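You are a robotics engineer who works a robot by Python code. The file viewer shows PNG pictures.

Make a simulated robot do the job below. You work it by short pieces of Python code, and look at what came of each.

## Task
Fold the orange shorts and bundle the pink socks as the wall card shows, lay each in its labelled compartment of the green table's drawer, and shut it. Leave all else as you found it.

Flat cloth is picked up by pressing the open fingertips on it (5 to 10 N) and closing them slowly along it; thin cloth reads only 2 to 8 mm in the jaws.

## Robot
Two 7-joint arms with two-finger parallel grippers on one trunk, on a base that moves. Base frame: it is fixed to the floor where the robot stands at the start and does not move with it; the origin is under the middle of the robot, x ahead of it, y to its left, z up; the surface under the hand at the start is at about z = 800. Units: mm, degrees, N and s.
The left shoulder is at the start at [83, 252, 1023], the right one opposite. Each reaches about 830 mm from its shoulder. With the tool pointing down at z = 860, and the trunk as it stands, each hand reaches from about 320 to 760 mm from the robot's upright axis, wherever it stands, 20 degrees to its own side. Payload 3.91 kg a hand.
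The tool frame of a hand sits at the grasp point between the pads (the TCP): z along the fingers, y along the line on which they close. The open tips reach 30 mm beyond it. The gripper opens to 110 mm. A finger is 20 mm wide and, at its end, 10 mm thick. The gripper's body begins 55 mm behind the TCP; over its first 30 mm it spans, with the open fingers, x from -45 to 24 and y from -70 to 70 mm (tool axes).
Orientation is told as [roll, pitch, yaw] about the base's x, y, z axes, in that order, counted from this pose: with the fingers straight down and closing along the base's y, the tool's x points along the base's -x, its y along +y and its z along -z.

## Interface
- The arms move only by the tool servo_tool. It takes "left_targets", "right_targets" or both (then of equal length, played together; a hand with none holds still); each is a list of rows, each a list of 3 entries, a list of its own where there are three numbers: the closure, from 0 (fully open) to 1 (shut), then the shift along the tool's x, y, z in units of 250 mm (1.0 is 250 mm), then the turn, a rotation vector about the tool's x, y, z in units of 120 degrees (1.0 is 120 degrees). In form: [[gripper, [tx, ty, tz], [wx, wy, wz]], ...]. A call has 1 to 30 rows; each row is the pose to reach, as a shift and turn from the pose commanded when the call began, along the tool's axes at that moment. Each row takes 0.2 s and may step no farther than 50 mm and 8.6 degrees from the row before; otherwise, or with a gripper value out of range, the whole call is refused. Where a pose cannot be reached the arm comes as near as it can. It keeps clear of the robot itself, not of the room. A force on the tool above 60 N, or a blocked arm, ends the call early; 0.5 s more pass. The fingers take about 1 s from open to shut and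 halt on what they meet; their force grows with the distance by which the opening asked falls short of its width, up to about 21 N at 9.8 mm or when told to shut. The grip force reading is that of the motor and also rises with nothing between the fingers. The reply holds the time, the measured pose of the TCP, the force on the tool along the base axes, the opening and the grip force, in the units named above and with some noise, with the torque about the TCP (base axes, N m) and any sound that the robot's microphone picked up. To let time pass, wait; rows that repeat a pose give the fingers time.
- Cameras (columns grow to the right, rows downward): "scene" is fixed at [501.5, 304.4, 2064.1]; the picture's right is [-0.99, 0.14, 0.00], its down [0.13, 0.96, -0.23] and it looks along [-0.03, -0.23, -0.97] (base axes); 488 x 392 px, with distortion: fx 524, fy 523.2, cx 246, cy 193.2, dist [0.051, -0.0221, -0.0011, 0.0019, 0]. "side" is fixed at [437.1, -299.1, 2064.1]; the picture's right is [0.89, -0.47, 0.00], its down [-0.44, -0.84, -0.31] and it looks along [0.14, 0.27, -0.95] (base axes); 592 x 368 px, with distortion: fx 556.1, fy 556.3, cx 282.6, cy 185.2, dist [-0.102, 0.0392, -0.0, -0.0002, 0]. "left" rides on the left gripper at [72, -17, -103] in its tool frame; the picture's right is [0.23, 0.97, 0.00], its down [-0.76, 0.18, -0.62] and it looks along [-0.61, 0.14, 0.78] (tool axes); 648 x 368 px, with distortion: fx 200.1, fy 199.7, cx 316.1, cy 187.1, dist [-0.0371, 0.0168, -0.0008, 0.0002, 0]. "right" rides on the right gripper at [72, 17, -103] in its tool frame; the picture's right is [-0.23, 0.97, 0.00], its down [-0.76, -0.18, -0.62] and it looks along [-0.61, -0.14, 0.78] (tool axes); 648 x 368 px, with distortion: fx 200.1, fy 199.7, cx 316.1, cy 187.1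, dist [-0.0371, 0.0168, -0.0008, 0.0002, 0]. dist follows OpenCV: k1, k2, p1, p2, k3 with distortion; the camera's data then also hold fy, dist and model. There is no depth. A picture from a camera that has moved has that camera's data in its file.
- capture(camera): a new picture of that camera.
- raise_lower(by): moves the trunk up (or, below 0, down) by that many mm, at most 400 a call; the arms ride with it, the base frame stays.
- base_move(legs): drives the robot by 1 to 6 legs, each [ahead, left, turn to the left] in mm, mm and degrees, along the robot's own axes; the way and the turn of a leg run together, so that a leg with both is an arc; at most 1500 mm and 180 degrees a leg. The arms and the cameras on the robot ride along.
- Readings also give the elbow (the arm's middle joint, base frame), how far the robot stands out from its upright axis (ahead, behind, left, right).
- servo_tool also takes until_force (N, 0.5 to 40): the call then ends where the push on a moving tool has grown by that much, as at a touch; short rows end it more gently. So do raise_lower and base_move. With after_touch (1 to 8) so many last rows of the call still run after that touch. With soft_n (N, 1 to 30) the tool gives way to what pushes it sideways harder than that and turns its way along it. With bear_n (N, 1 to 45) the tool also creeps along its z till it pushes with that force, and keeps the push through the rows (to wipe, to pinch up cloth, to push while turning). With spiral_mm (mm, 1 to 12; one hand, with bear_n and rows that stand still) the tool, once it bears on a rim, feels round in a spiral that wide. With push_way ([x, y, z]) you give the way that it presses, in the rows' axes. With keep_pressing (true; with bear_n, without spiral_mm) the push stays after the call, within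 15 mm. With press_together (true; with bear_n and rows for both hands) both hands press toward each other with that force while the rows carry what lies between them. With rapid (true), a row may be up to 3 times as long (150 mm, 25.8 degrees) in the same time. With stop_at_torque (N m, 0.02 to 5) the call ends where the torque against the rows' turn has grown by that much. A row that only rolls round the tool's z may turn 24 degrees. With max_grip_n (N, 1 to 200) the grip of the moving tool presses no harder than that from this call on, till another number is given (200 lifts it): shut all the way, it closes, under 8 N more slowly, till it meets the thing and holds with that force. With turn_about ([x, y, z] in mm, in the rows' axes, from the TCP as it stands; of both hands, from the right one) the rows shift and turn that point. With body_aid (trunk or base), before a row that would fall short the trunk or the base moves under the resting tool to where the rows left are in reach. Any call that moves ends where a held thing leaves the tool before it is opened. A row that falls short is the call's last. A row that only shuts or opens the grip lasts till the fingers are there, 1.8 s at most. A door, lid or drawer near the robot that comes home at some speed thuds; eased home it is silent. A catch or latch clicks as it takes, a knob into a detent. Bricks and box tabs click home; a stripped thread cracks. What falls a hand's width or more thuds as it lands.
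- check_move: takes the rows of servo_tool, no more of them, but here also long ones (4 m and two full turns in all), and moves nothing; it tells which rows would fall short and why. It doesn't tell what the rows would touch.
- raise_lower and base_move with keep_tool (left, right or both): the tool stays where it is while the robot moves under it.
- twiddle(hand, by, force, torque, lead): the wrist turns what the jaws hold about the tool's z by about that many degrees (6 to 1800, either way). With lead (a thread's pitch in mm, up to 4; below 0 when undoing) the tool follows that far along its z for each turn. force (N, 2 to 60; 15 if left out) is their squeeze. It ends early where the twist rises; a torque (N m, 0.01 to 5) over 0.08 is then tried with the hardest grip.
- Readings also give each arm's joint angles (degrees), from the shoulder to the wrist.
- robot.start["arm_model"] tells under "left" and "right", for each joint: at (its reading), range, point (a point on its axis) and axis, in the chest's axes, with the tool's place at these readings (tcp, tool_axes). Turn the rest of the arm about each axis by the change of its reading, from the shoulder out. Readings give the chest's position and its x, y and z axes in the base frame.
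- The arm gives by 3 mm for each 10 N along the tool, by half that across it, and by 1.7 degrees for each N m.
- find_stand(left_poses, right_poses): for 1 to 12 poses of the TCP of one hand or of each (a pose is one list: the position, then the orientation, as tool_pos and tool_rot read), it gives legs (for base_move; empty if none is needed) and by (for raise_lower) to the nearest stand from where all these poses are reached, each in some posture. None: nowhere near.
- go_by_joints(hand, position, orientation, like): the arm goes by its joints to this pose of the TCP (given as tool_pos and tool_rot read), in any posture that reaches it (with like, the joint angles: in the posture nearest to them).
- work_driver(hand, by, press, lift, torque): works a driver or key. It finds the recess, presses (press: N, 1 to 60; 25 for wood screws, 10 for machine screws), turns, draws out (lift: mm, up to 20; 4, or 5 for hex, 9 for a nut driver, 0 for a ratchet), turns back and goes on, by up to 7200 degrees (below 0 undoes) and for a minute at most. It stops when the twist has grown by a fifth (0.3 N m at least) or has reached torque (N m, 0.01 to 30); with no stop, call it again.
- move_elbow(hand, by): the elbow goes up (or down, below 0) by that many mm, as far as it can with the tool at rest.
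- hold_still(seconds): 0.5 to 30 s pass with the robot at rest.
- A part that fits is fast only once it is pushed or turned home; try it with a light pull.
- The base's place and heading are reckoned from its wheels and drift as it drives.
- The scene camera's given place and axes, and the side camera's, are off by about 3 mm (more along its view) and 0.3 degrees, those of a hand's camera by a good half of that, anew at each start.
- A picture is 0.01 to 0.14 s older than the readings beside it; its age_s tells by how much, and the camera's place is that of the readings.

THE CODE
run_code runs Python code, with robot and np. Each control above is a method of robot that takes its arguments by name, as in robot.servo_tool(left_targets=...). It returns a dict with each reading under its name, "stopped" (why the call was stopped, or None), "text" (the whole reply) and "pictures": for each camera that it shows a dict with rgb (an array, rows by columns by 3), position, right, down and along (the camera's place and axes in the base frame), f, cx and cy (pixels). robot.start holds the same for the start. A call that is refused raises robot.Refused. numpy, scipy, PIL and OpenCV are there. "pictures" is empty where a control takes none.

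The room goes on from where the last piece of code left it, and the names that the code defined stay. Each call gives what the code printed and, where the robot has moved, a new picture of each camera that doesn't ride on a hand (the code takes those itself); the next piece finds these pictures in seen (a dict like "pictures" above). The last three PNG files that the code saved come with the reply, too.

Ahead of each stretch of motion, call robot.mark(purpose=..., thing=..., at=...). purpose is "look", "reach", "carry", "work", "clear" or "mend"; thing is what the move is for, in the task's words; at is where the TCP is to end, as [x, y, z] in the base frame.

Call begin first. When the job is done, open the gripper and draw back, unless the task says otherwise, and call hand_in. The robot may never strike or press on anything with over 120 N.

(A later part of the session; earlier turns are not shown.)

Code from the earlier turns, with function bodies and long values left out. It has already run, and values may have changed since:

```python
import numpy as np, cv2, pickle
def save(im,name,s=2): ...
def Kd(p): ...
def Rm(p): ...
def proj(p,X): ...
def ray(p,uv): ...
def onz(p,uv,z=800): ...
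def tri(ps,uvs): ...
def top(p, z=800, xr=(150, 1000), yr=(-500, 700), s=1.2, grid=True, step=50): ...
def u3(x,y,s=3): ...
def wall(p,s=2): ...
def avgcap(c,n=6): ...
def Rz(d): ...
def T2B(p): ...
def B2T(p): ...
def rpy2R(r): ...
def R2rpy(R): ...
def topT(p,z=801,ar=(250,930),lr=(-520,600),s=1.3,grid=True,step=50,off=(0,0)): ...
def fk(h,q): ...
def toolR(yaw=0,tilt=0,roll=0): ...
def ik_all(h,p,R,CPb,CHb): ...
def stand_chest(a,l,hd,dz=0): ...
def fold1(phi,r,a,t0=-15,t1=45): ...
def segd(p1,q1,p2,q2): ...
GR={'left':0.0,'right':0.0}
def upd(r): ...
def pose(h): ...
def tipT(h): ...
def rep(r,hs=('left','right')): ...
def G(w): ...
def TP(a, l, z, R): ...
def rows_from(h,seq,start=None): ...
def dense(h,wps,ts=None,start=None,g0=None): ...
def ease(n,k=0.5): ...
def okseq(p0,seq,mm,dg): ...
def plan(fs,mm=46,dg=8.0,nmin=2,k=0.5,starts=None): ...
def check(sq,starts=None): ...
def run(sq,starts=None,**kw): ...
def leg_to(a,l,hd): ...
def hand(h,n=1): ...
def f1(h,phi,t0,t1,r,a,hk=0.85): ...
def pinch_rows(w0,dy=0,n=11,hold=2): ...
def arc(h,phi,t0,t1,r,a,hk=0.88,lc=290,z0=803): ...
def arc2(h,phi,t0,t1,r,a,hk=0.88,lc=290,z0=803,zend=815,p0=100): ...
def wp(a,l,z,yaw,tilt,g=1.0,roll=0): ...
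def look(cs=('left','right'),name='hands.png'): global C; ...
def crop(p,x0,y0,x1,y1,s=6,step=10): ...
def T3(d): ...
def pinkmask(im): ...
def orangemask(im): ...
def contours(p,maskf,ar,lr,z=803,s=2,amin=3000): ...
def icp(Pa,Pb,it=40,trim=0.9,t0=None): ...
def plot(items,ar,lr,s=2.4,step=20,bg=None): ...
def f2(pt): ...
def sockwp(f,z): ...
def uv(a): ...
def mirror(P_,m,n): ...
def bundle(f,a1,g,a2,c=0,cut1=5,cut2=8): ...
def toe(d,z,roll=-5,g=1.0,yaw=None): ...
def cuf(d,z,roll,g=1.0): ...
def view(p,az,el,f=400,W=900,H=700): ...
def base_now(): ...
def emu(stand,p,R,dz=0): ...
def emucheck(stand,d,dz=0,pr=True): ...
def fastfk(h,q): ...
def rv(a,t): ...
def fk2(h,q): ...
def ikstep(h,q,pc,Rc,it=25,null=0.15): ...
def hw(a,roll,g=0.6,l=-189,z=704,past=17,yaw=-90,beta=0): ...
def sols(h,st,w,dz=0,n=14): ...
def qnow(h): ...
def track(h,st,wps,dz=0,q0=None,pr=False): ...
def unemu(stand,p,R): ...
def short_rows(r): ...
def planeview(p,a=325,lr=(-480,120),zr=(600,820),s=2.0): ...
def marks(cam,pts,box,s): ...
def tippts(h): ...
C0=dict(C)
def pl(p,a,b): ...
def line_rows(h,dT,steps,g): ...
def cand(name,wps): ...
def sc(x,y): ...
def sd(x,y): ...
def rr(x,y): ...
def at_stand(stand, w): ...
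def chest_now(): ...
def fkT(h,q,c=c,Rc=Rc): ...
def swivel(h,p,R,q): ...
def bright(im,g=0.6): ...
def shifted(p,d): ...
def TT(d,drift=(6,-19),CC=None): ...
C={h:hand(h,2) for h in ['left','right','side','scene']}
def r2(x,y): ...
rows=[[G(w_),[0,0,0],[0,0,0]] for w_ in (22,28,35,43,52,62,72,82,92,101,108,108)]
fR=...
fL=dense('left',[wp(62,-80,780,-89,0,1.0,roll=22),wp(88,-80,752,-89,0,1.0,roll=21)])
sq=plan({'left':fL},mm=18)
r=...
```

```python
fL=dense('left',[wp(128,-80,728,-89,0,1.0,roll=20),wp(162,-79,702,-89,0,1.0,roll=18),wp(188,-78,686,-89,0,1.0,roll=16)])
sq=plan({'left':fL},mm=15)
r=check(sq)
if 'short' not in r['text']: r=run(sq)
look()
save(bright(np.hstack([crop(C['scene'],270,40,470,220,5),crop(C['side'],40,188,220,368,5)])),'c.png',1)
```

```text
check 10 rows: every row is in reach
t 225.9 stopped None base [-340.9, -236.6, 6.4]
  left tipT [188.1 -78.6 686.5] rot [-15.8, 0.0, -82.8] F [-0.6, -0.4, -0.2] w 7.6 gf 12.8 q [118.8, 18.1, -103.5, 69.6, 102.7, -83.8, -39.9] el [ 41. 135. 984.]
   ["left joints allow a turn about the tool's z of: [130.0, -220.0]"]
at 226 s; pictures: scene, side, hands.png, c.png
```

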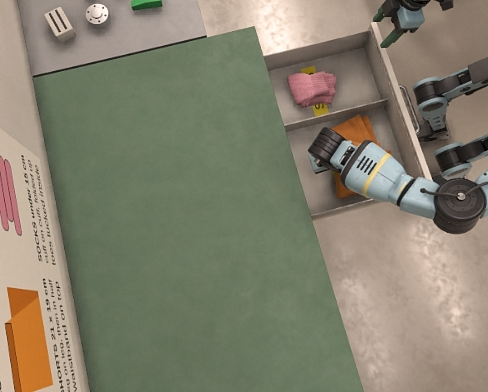

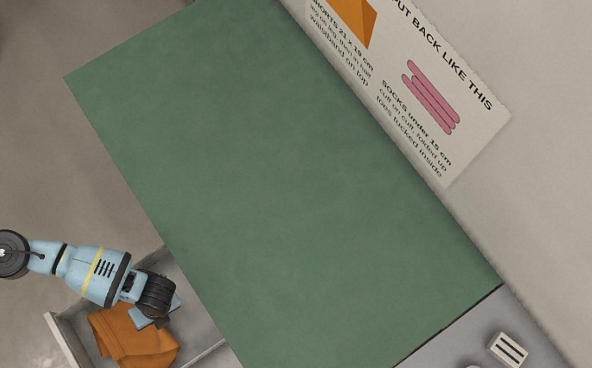

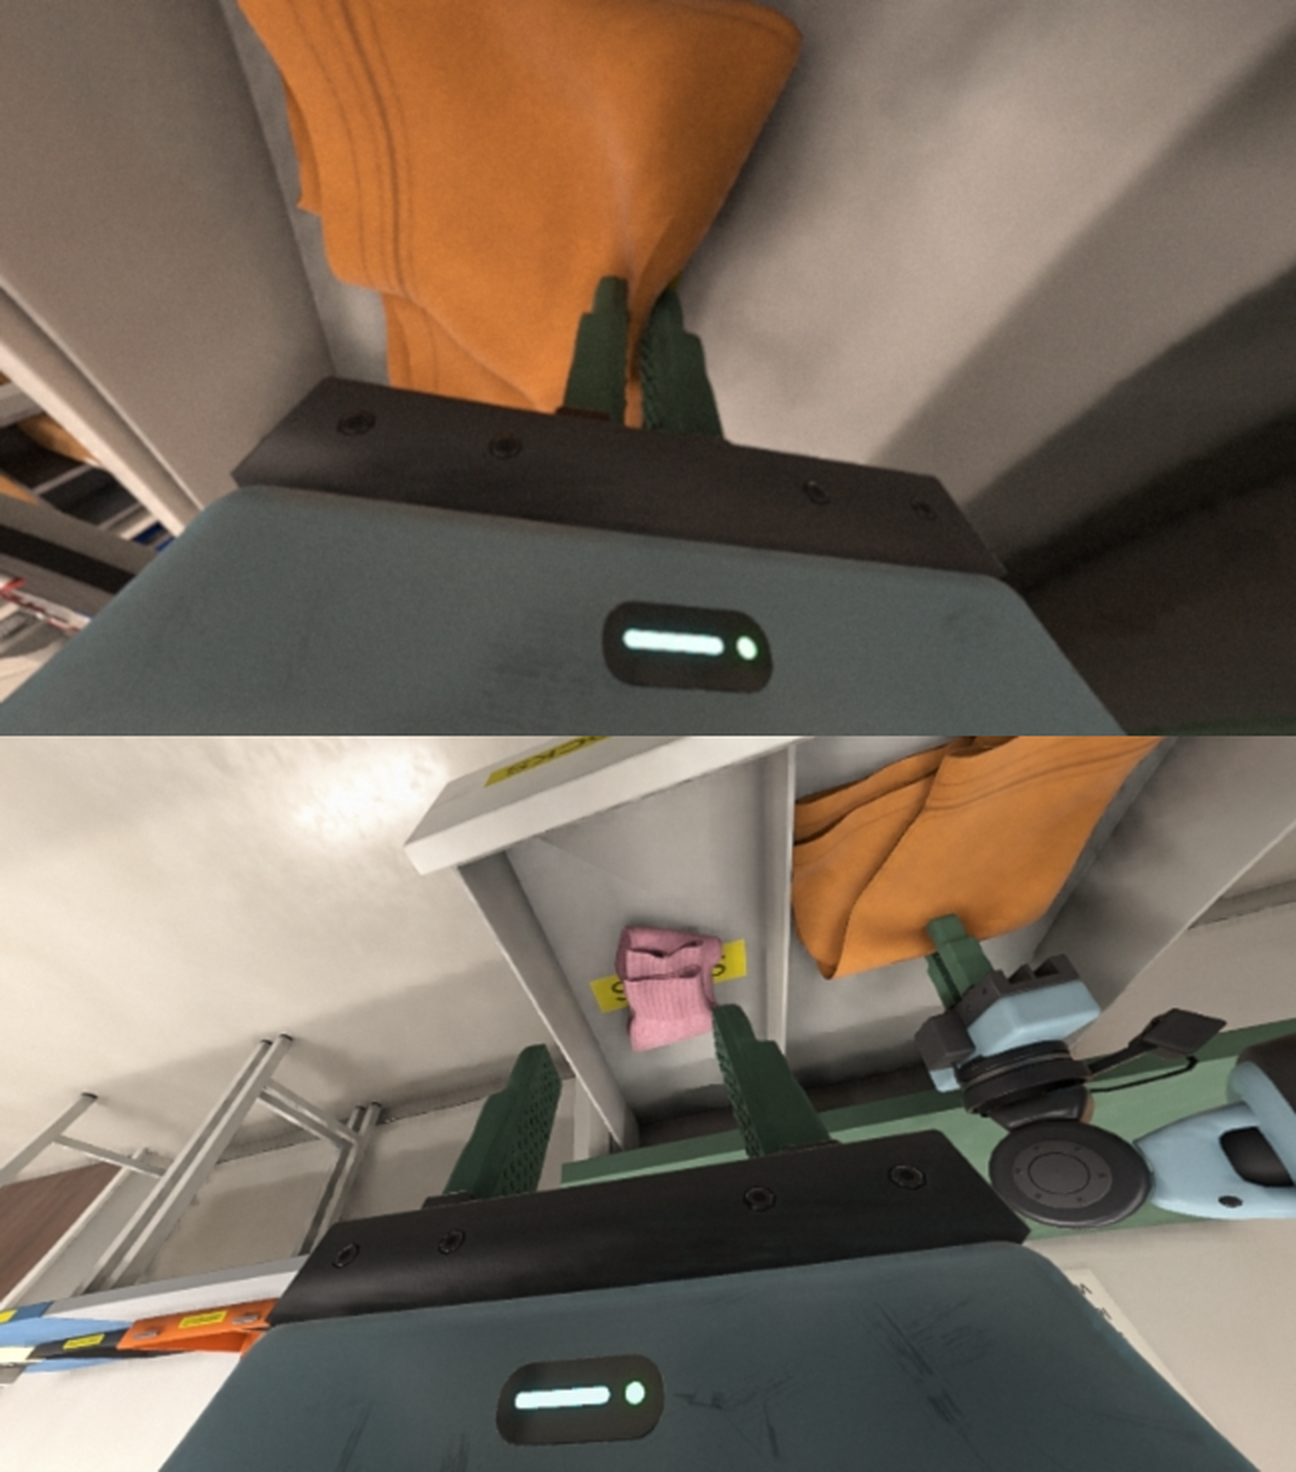

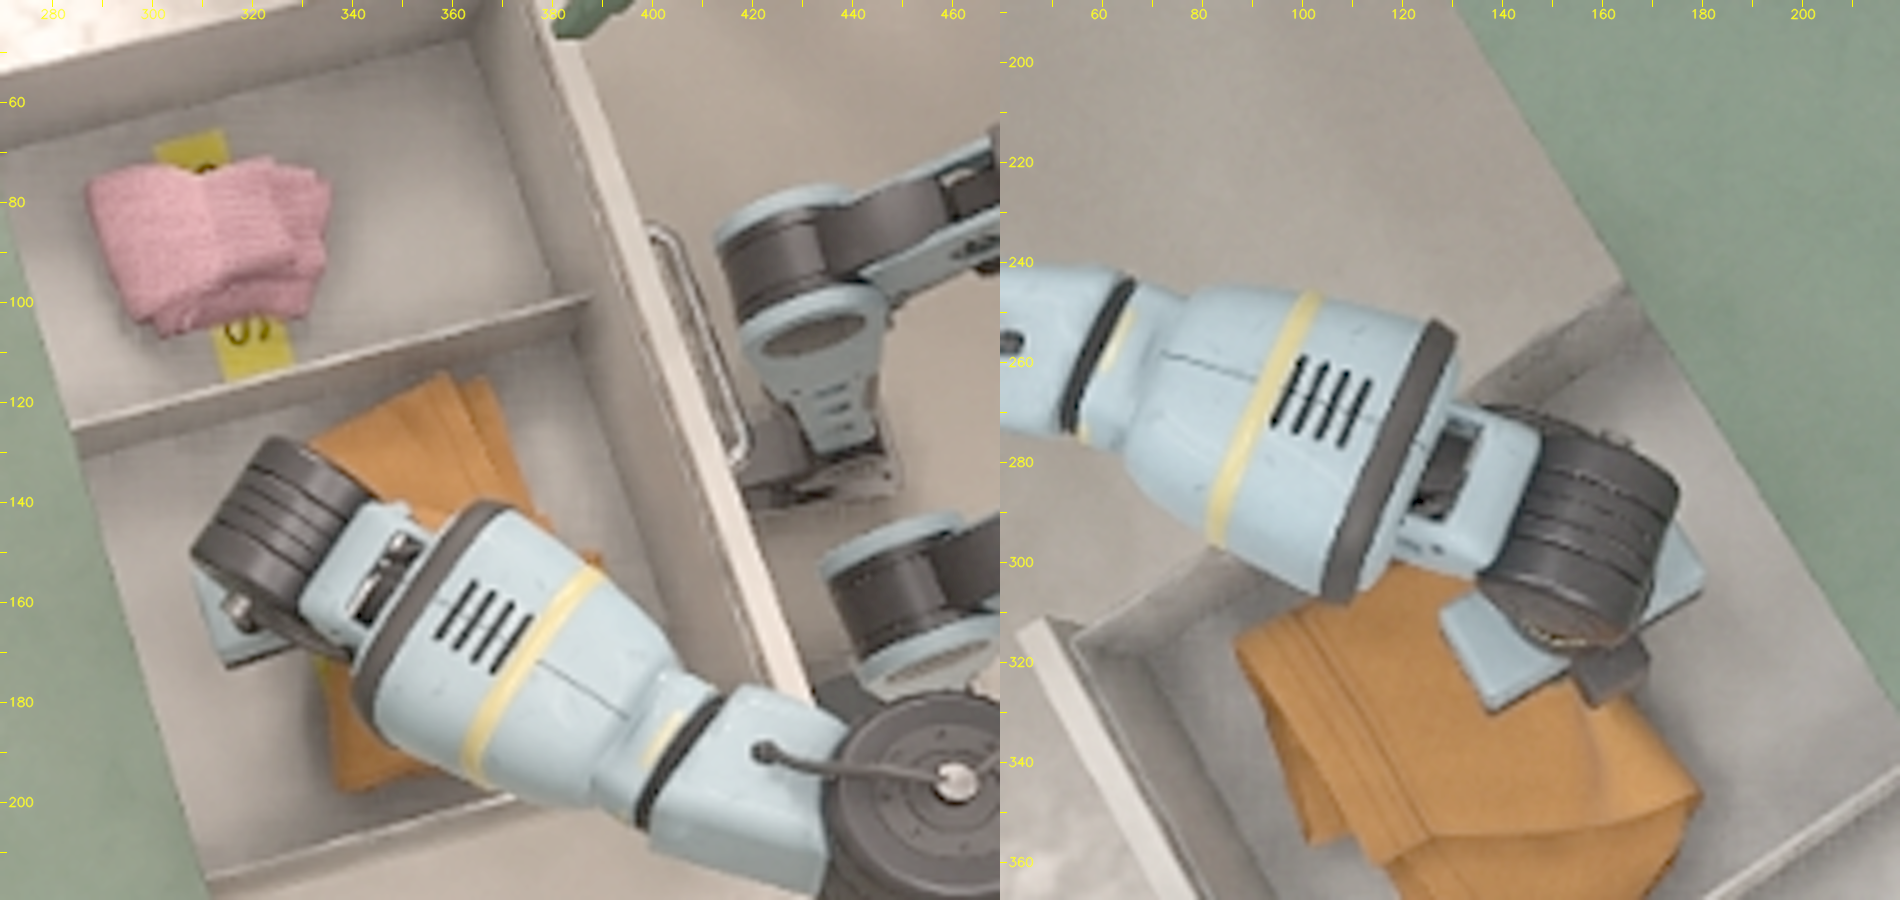

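```python
robot.mark(purpose='clear',thing='orange shorts',at=[float(v) for v in wp(170,-78,840,-89,0)[0]])
fL=dense('left',[wp(192,-78,684,-89,0,G(16),roll=14),wp(211,-78,683,-89,0,G(54),roll=7)],ts=[0,1,3.5])
sq={'left':[fL(u) for u in np.linspace(1/7,1,7)]}
r=run(sq)
look()
save(bright(np.hstack([crop(C['scene'],270,40,470,220,5),crop(C['side'],40,188,220,368,5)])),'c.png',1)
```

```text
t 227.8 stopped None base [-340.9, -236.6, 6.4]
  left tipT [210.1 -77.3 683. ] rot [-7.1, -0.1, -82.4] F [-0.5, -0.1, -0.2] w 53.8 gf 0.0 q [119.6, 19.7, -104.1, 73.5, 96.0, -77.6, -36.3] el [ 40. 144. 988.]
   ["left joints allow a turn about the tool's z of: [130.0, -210.0]"]
at 228 s; pictures: scene, side, hands.png, c.png
```

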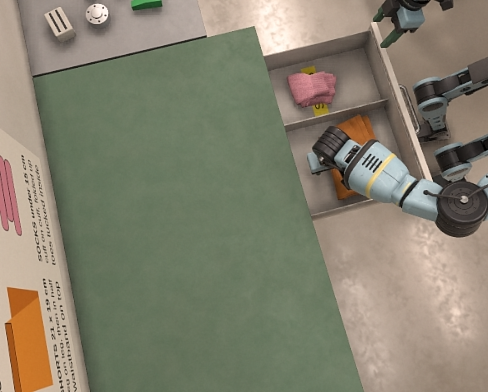

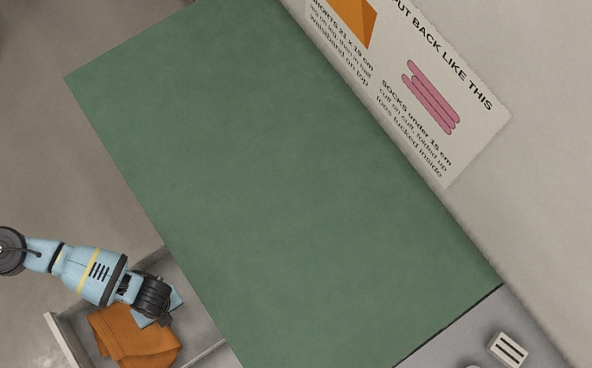

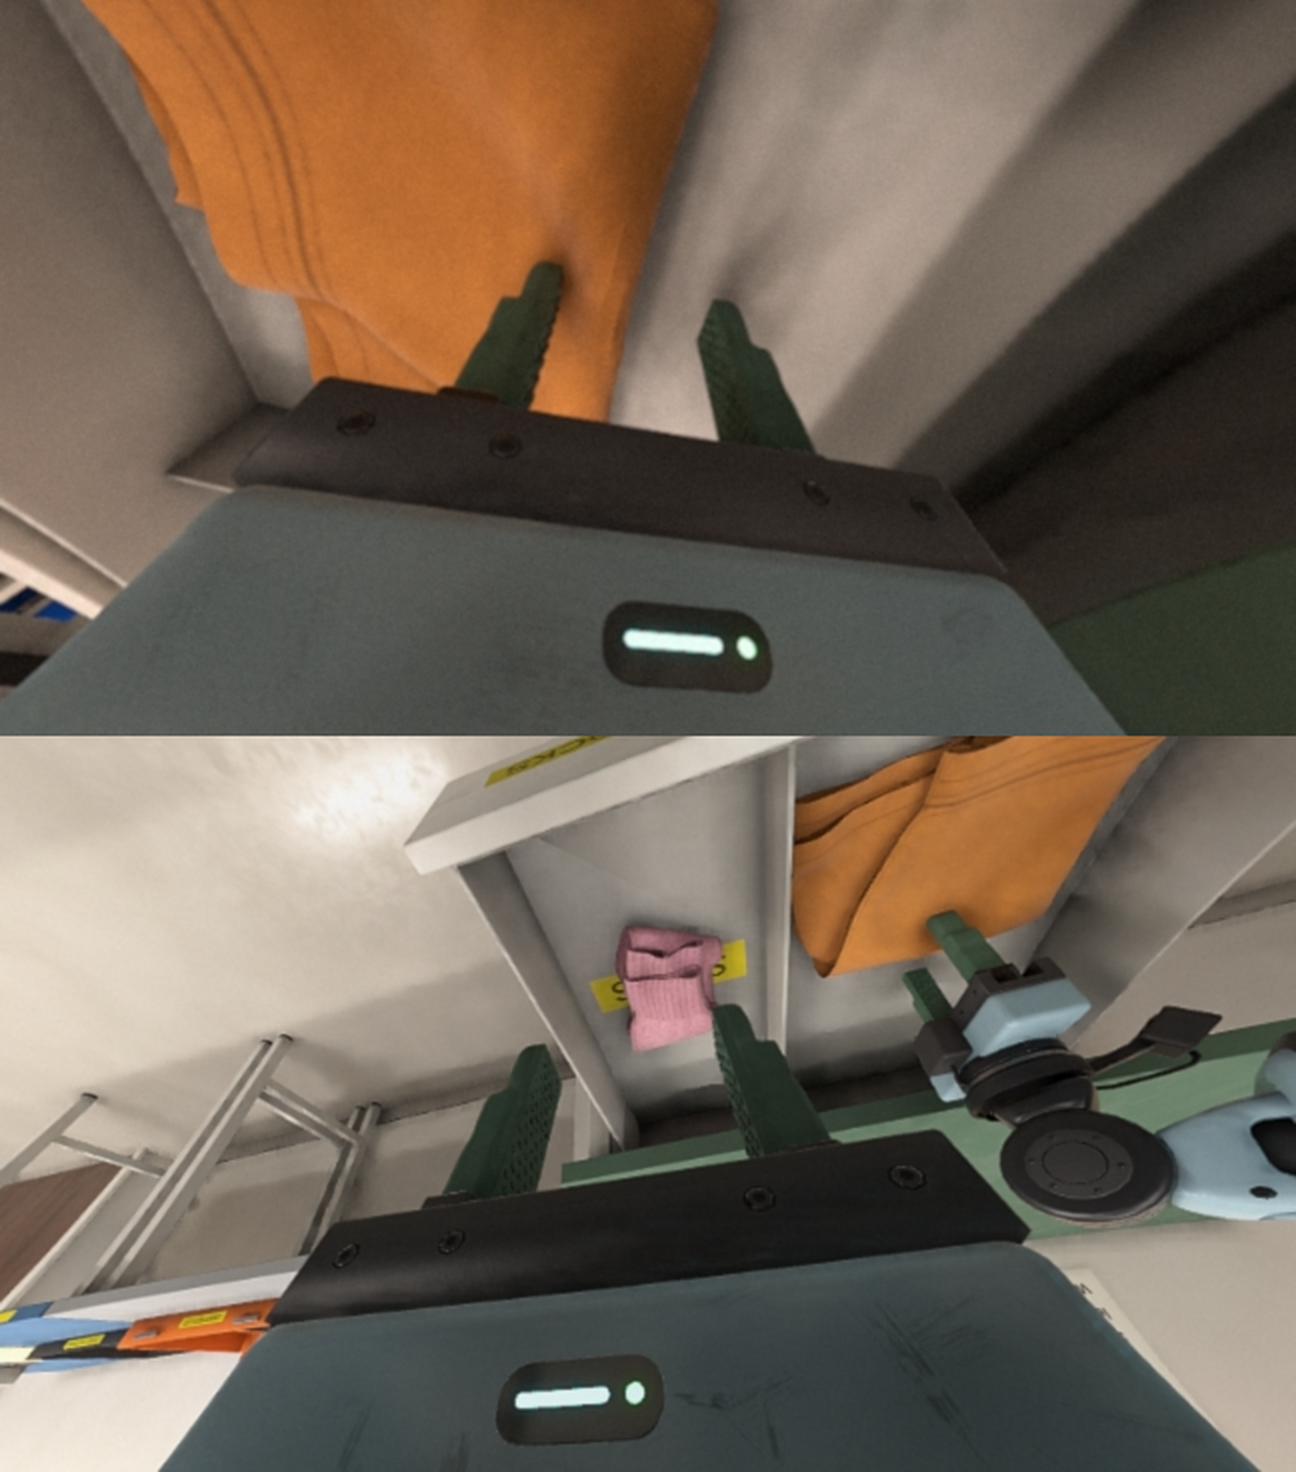

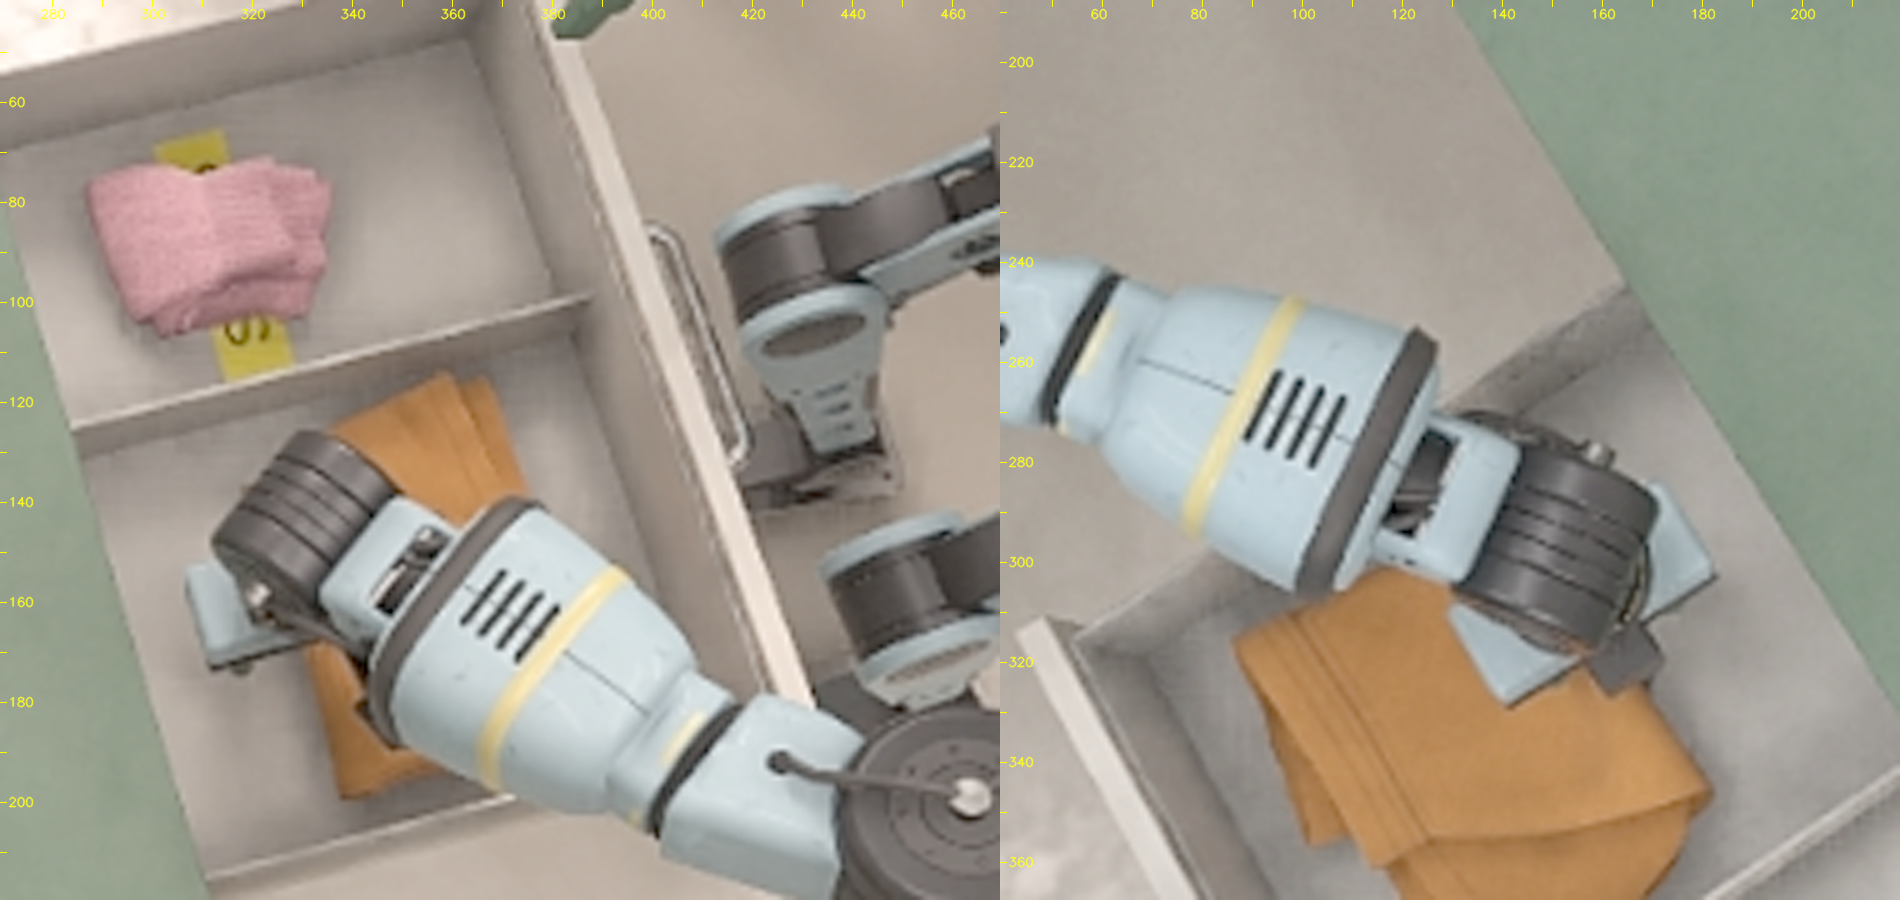

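```python
fL=dense('left',[wp(207,-77,735,-89,0,G(56),roll=4),wp(175,-40,830,-85,0,G(80),roll=0),wp(90,110,900,-70,0,0.0,roll=0)],ts=[0,2.2,5,10])
sq=plan({'left':fL},mm=40)
r=check(sq)
if 'short' not in r['text']:
    robot.mark(purpose='clear',thing='orange shorts',at=[float(v) for v in wp(90,110,900,-70,0)[0]])
    r=run(sq)
look()
C={h:hand(h,4) for h in ['left','right','side','scene']}
save(bright(np.hstack([topT(C['scene'],685,(0,300),(-440,60),2.2,step=20),topT(C['side'],685,(0,300),(-300,60),2.2,step=20)]),0.75),'t.png',1)
save(bright(C['right']['rgb'][0:200,260:620],0.8),'c.png',5)
```

```text
check 14 rows: every row is in reach
t 231.1 stopped None base [-340.9, -236.6, 6.4]
  left tipT [ 91.2 109.7 900.7] rot [-0.2, -0.1, -63.8] F [-0.4, -0.1, 0.2] w 107.7 gf 0.0 q [146.5, 62.1, -99.3, 116.5, 104.0, -94.7, -16.5] el [-113.  340. 1088.]
   ["left joints allow a turn about the tool's z of: [150.0, -190.0]"]
at 231 s; pictures: scene, side, hands.png, t.png, c.png
```

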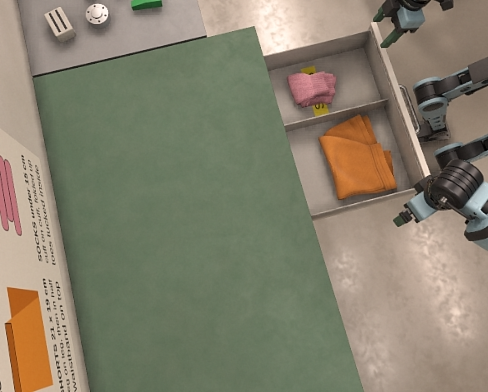

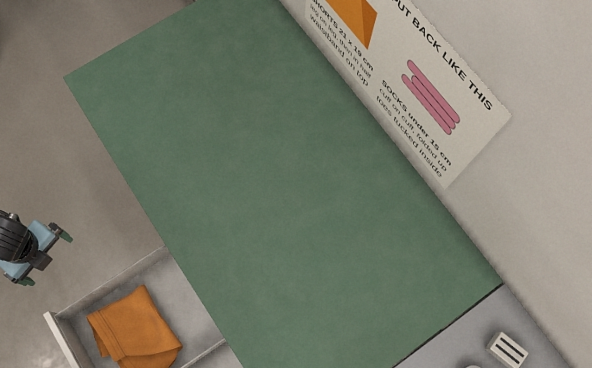

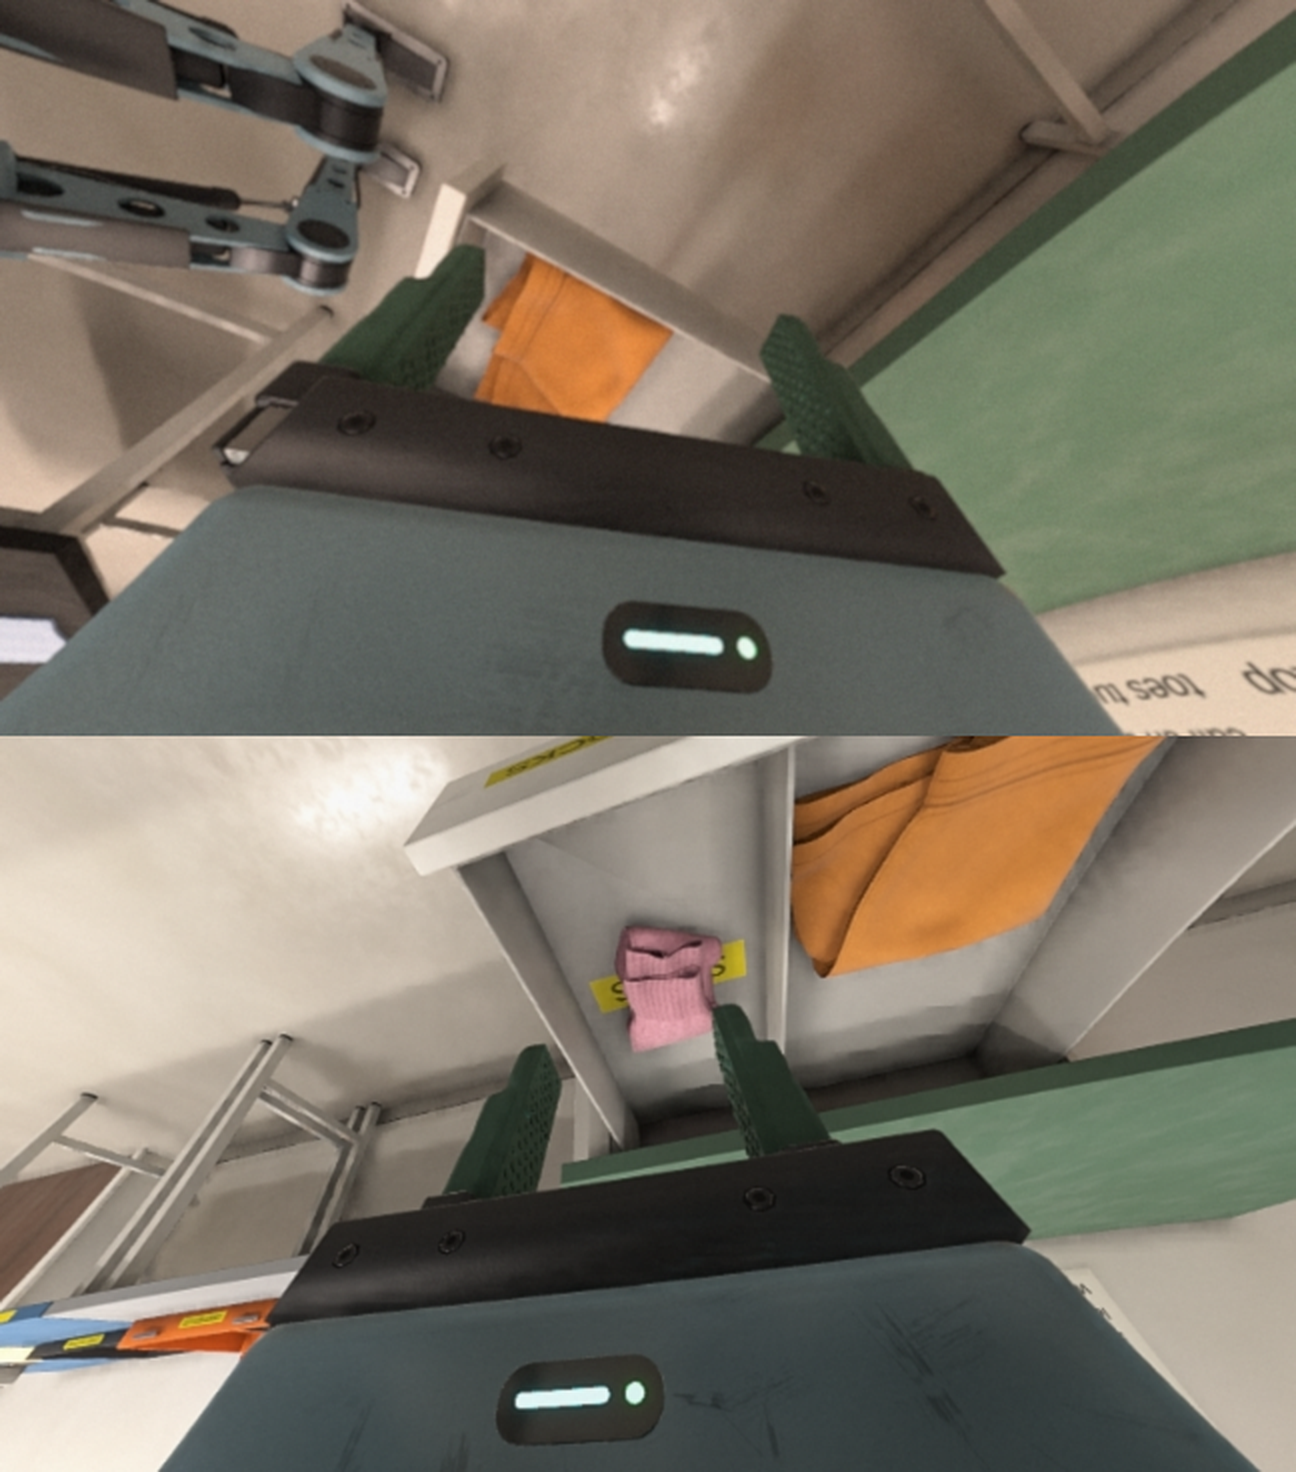

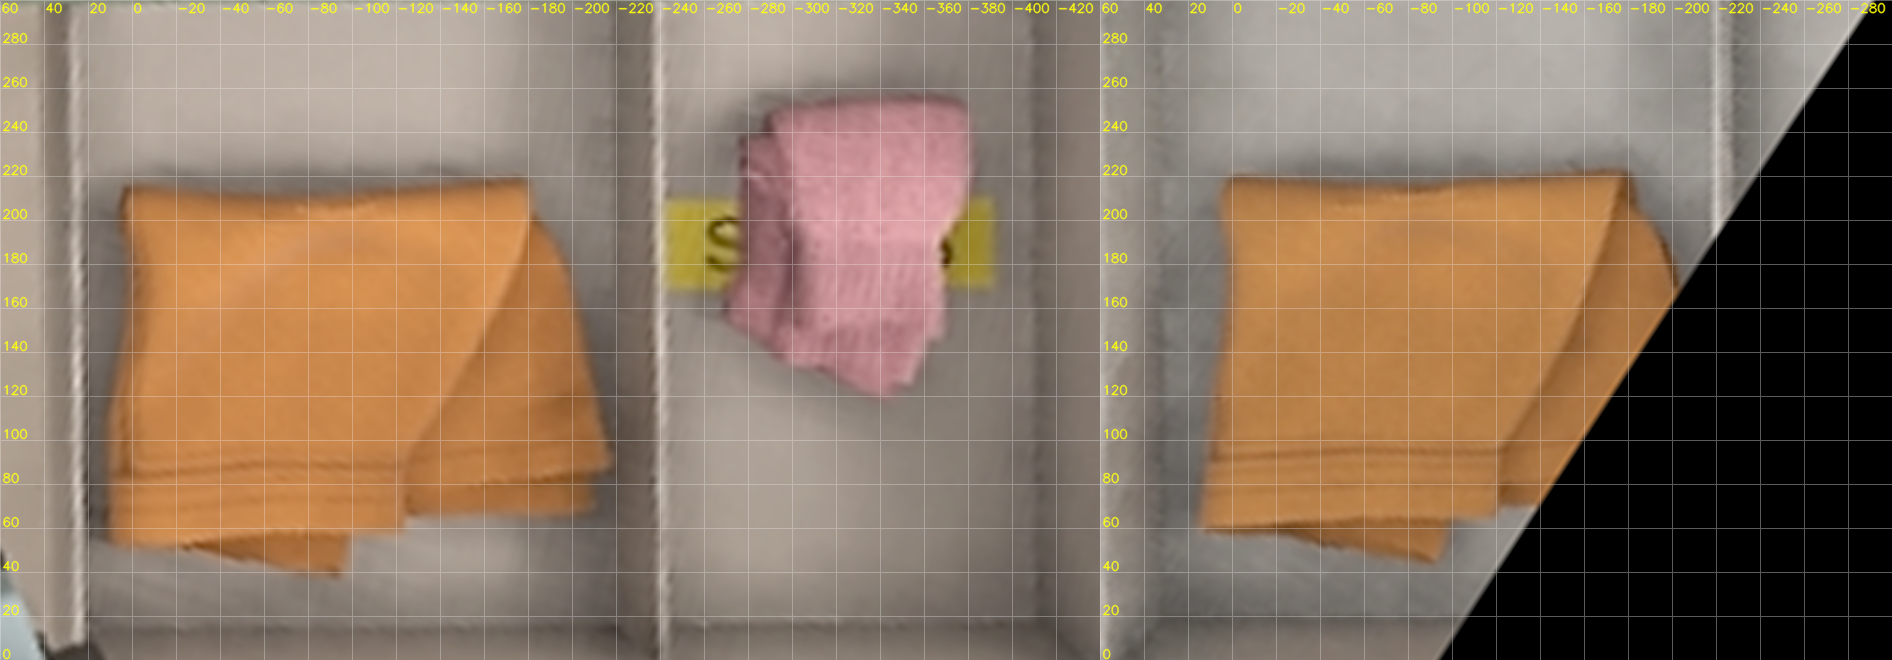

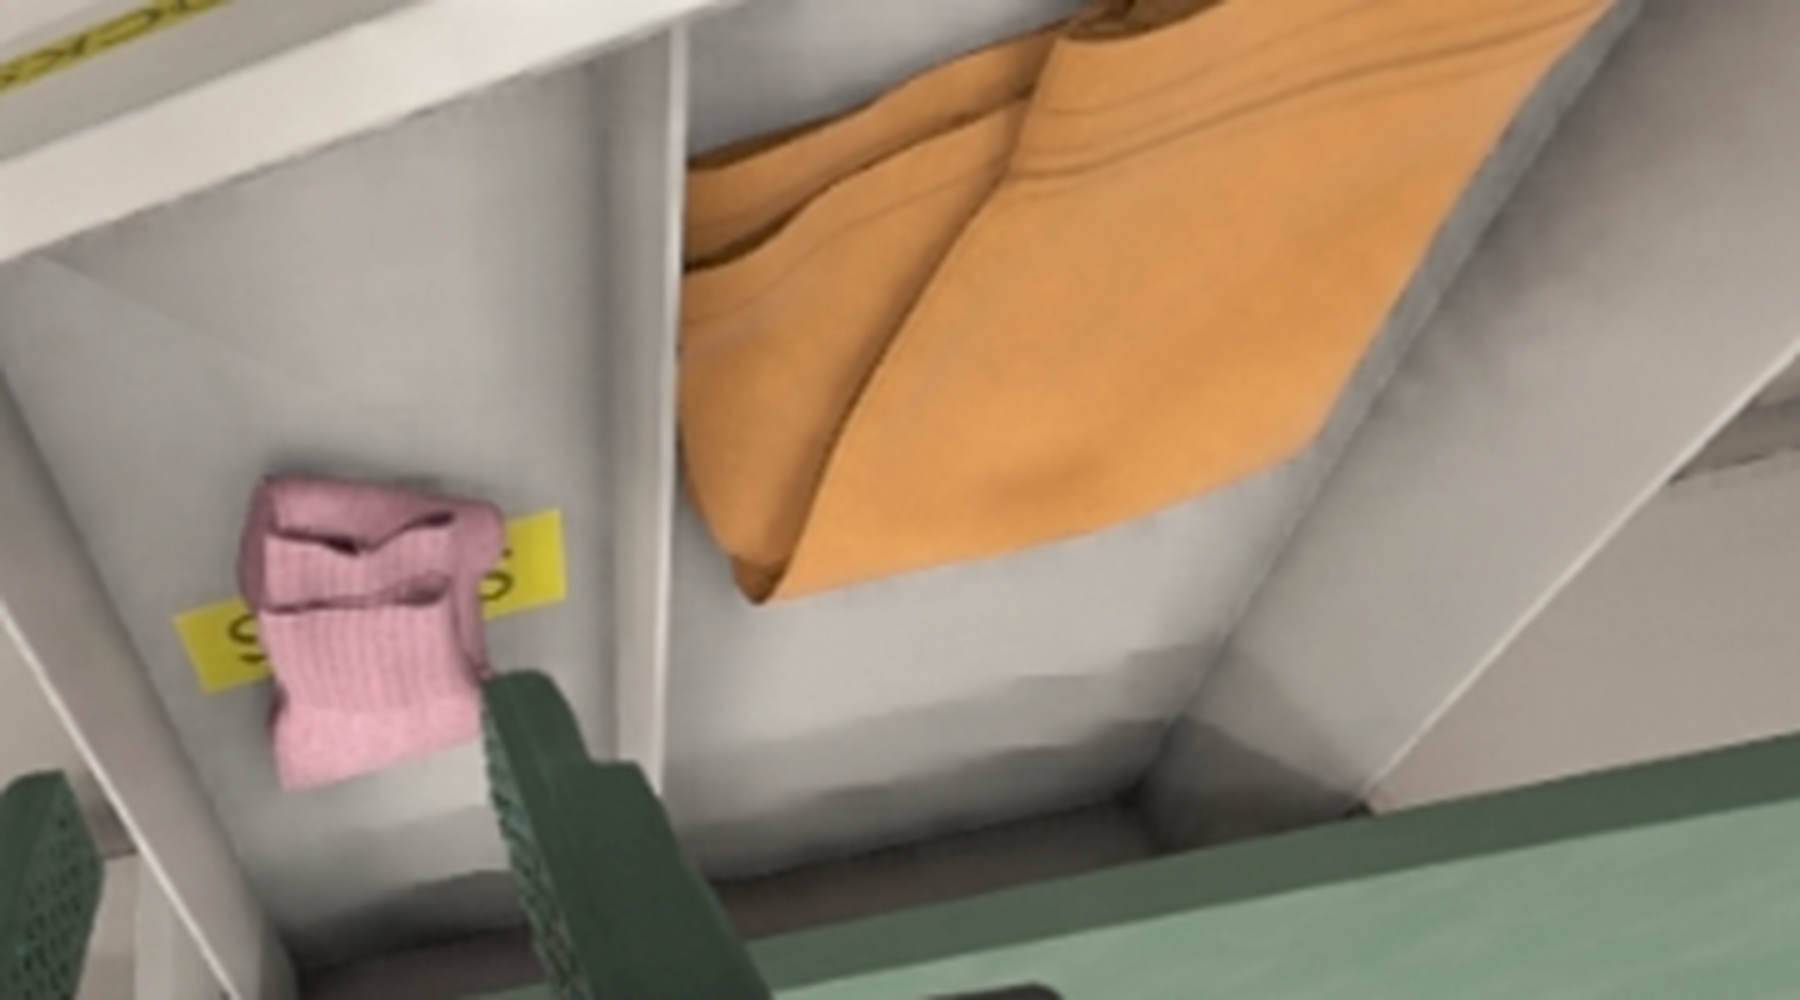

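```python
S8=hand('scene',10); R8=hand('right',6)
save(bright(np.hstack([crop(S8,280,60,344,116,14)[:784],crop(R8,296,85,368,163,10)[:780].repeat(1,0) if False else np.pad(crop(R8,296,85,368,163,10),((0,4),(0,0),(0,0)))]),0.85),'c.png',1)
CC={'scene':S8,'right':R8}
pts={'near -l corner':{'scene':(335,76),'right':(313,95.5)},'near +l':{'scene':(330.5,102.5),'right':(360,102)},'far -l':{'scene':(287,77),'right':(316.5,157.5)},'top cuff -l':{'scene':(323,71.5),'right':(311.5,121)},'top cuff +l':{'scene':(328,92),'right':(349,119)},'low cuff -l':{'scene':(332.5,74.5),'right':(313,106.5)},'low cuff +l':{'scene':(334,93),'right':(351,103)}}
for k_,d in pts.items(): print(k_,TT(d,(2,-11),CC))
```

```text
near -l corner (array([ 120., -348.,  681.]), [[-0.3, -0.5], [0.8, -0.7]])
near +l (array([ 154., -272.,  681.]), [[-0.1, -0.1], [0.2, -0.2]])
far -l (array([ 255., -375.,  691.]), [[-0.3, -0.7], [0.8, -0.6]])
top cuff -l (array([ 154., -361.,  700.]), [[-0.2, -0.4], [0.6, -0.5]])
top cuff +l (array([ 161., -295.,  710.]), [[-0.6, -0.8], [1.3, -1.2]])
low cuff -l (array([ 130., -350.,  695.]), [[-0.6, -1.1], [1.6, -1.4]])
low cuff +l (array([ 141., -290.,  697.]), [[0.0, 0.0], [-0.1, 0.1]])
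at 231 s; pictures: c.png
```

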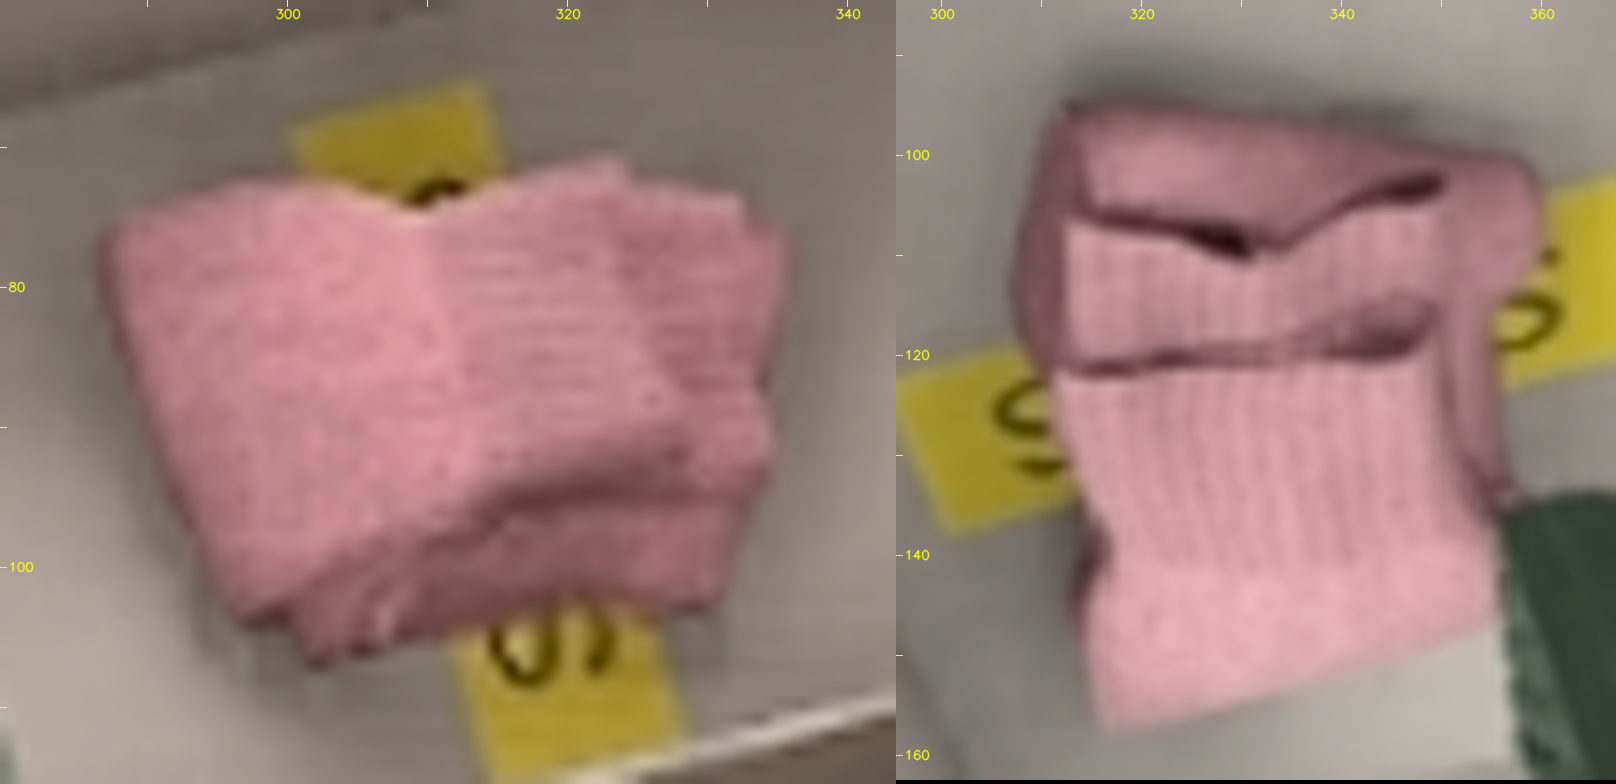

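```python
gc=G(6)
app=dense('right',[wp(-25,-235,835,0,-16,G(25)),wp(-42,-196,765,1,-16,gc),wp(-38,-193,733,1,-17,gc)],ts=[0,4,7,9])
sq1=plan({'right':app},mm=40)
e=sq1['right'][-1]
push=dense('right',[wp(120,-189.5,732,1,-26,gc),wp(283,-186,731,1,-36,gc)],start=(e[0],e[1]),g0=gc)
sq2=plan({'right':push},mm=24,starts={'right':(e[0],e[1])})
r=check({'right':sq1['right']+sq2['right']+[wp(325,-185,731,1,-36,gc)]})
if 'short' not in r['text']:
    robot.mark(purpose='reach',thing="green table's drawer",at=[float(v) for v in e[0]])
    r=run(sq1)
    if r['stopped'] is None:
        robot.mark(purpose='work',thing="green table's drawer",at=[float(v) for v in wp(310,-185,731,1,-36)[0]])
        r=run(sq2)
look()
```

```text
check 27 rows: every row is in reach
t 233.5 stopped None base [-340.9, -236.6, 6.4]
  right tipT [ -37.7 -193.5  732.5] rot [-0.3, -17.2, 7.4] F [-0.2, 0.1, 0.3] w 5.3 gf 0.1 q [121.9, 6.4, -105.0, 131.7, -115.9, 91.0, -52.9] el [  56. -452. 1000.]
   ["right joints allow a turn about the tool's z of: [240.0, -130.0]"]
t 237.3 stopped None base [-340.9, -236.6, 6.4]
  right tipT [ 282.9 -184.8  730.5] rot [-0.2, -35.8, 7.6] F [-1.5, -1.0, 0.2] w 5.1 gf 0.1 q [123.1, 8.1, -108.4, 83.9, -127.4, 66.4, -90.8] el [  56. -463. 1007.]
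   ["right joints allow a turn about the tool's z of: [290.0, -100.0]"]
at 237 s; pictures: scene, side, hands.png
```

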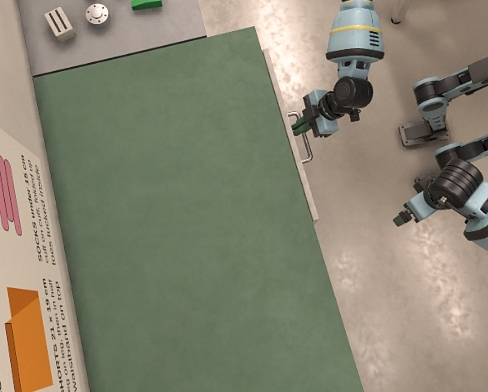

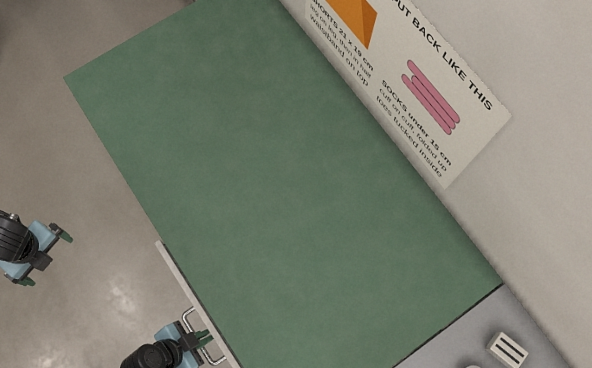

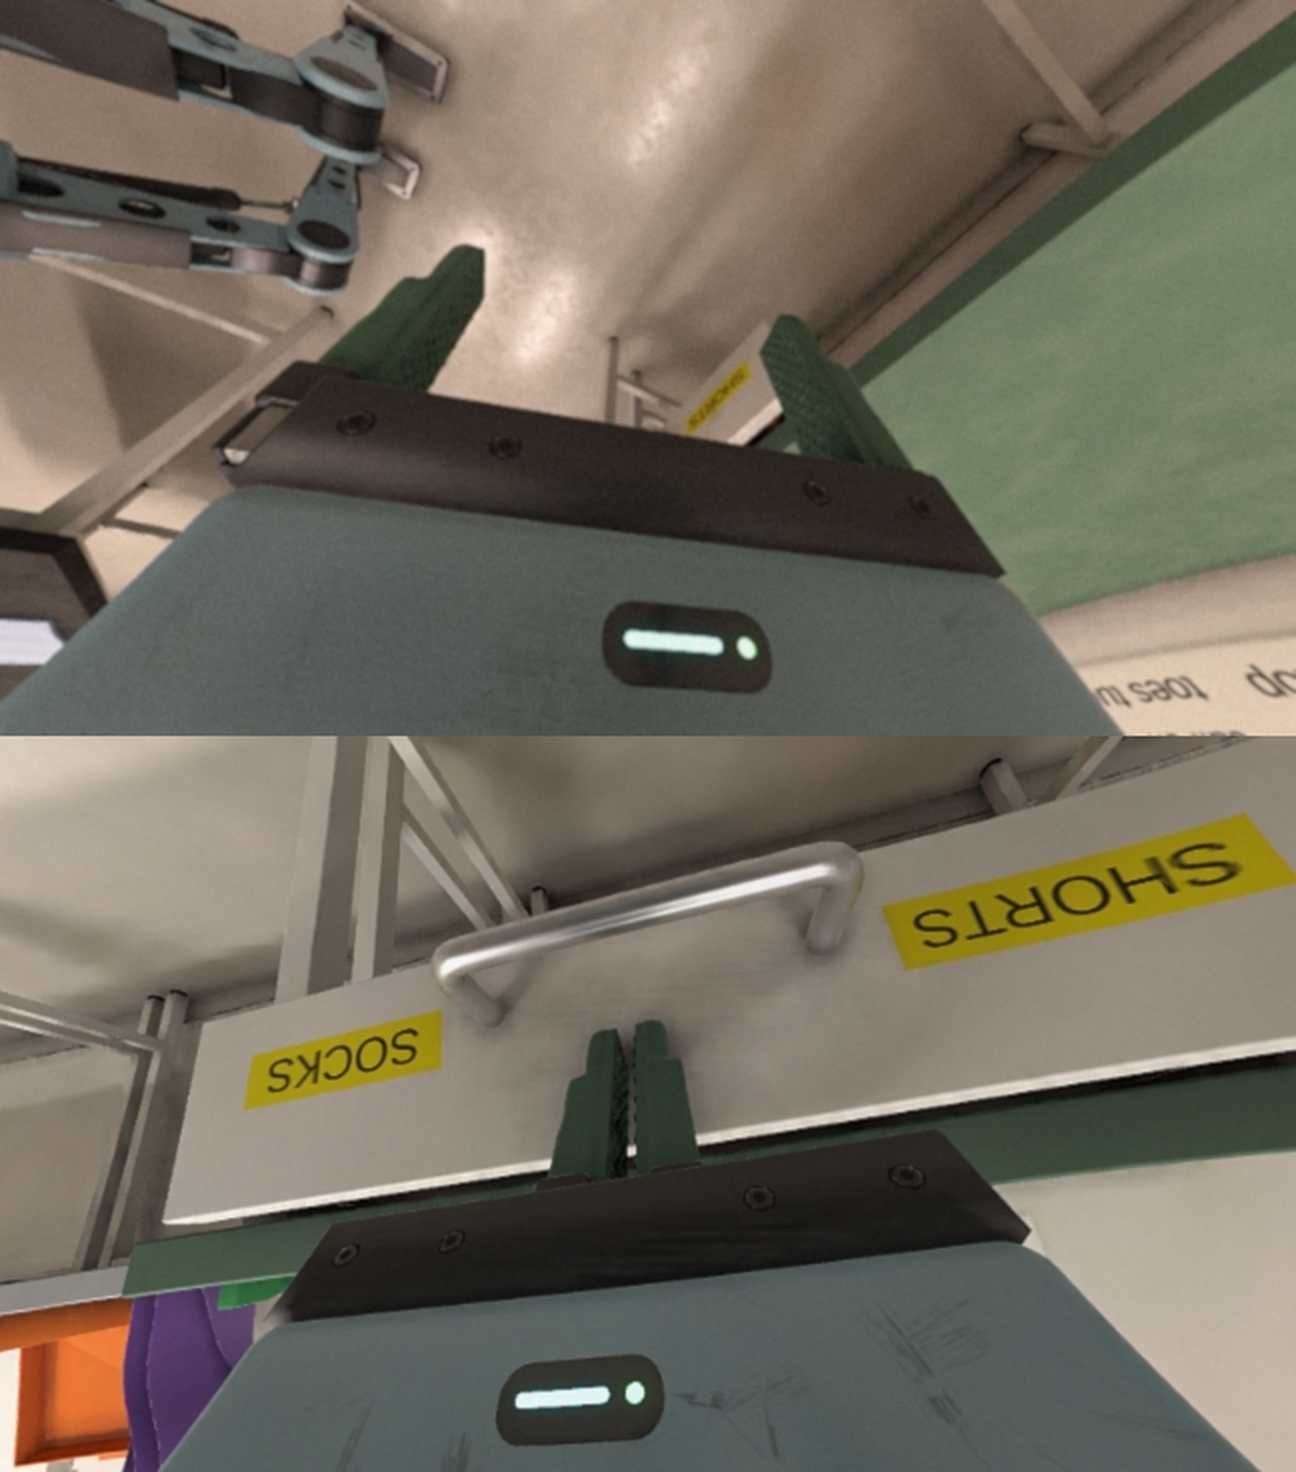

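```python
steps=[4,8,12,16,20,23,26,28,30,32,34,36,38,40,42,44,46,48]
r=robot.servo_tool(right_targets=line_rows('right',[1,0.02,0],steps,gc),until_force=7); rep(r,['right'])
look(('right',))
S=hand('side',4); Sc=hand('scene',4)
save(np.hstack([np.vstack([crop(C0['side'],180,290,250,368,6),crop(S,180,290,250,368,6)]),np.vstack([crop(C0['scene'],260,100,330,178,6),crop(Sc,260,100,330,178,6)])]),'c.png',1)
```

```text
t 240.1 stopped stopped in row 11 (right hand): the force on the tool changed by as much as was asked; the commanded pose now lies on the row's line, as far along as the tool got base [-340.8, -236.6, 6.4]
  right tipT [ 311.5 -184.   730.8] rot [-0.1, -35.9, 7.6] F [-2.2, -0.6, 0.8] w 5.1 gf 0.0 q [122.4, 6.3, -107.8, 76.2, -125.4, 63.5, -96.1] el [  56. -452. 1003.]
   ["right joints allow a turn about the tool's z of: [300.0, -90.0]", 'heard: thud', "stopped in row 11 (right hand): the force on the tool changed by as much as was asked; the commanded pose now lies on the row's line, as far along as the tool got"]
at 240 s; pictures: scene, side, hands.png, c.png
```

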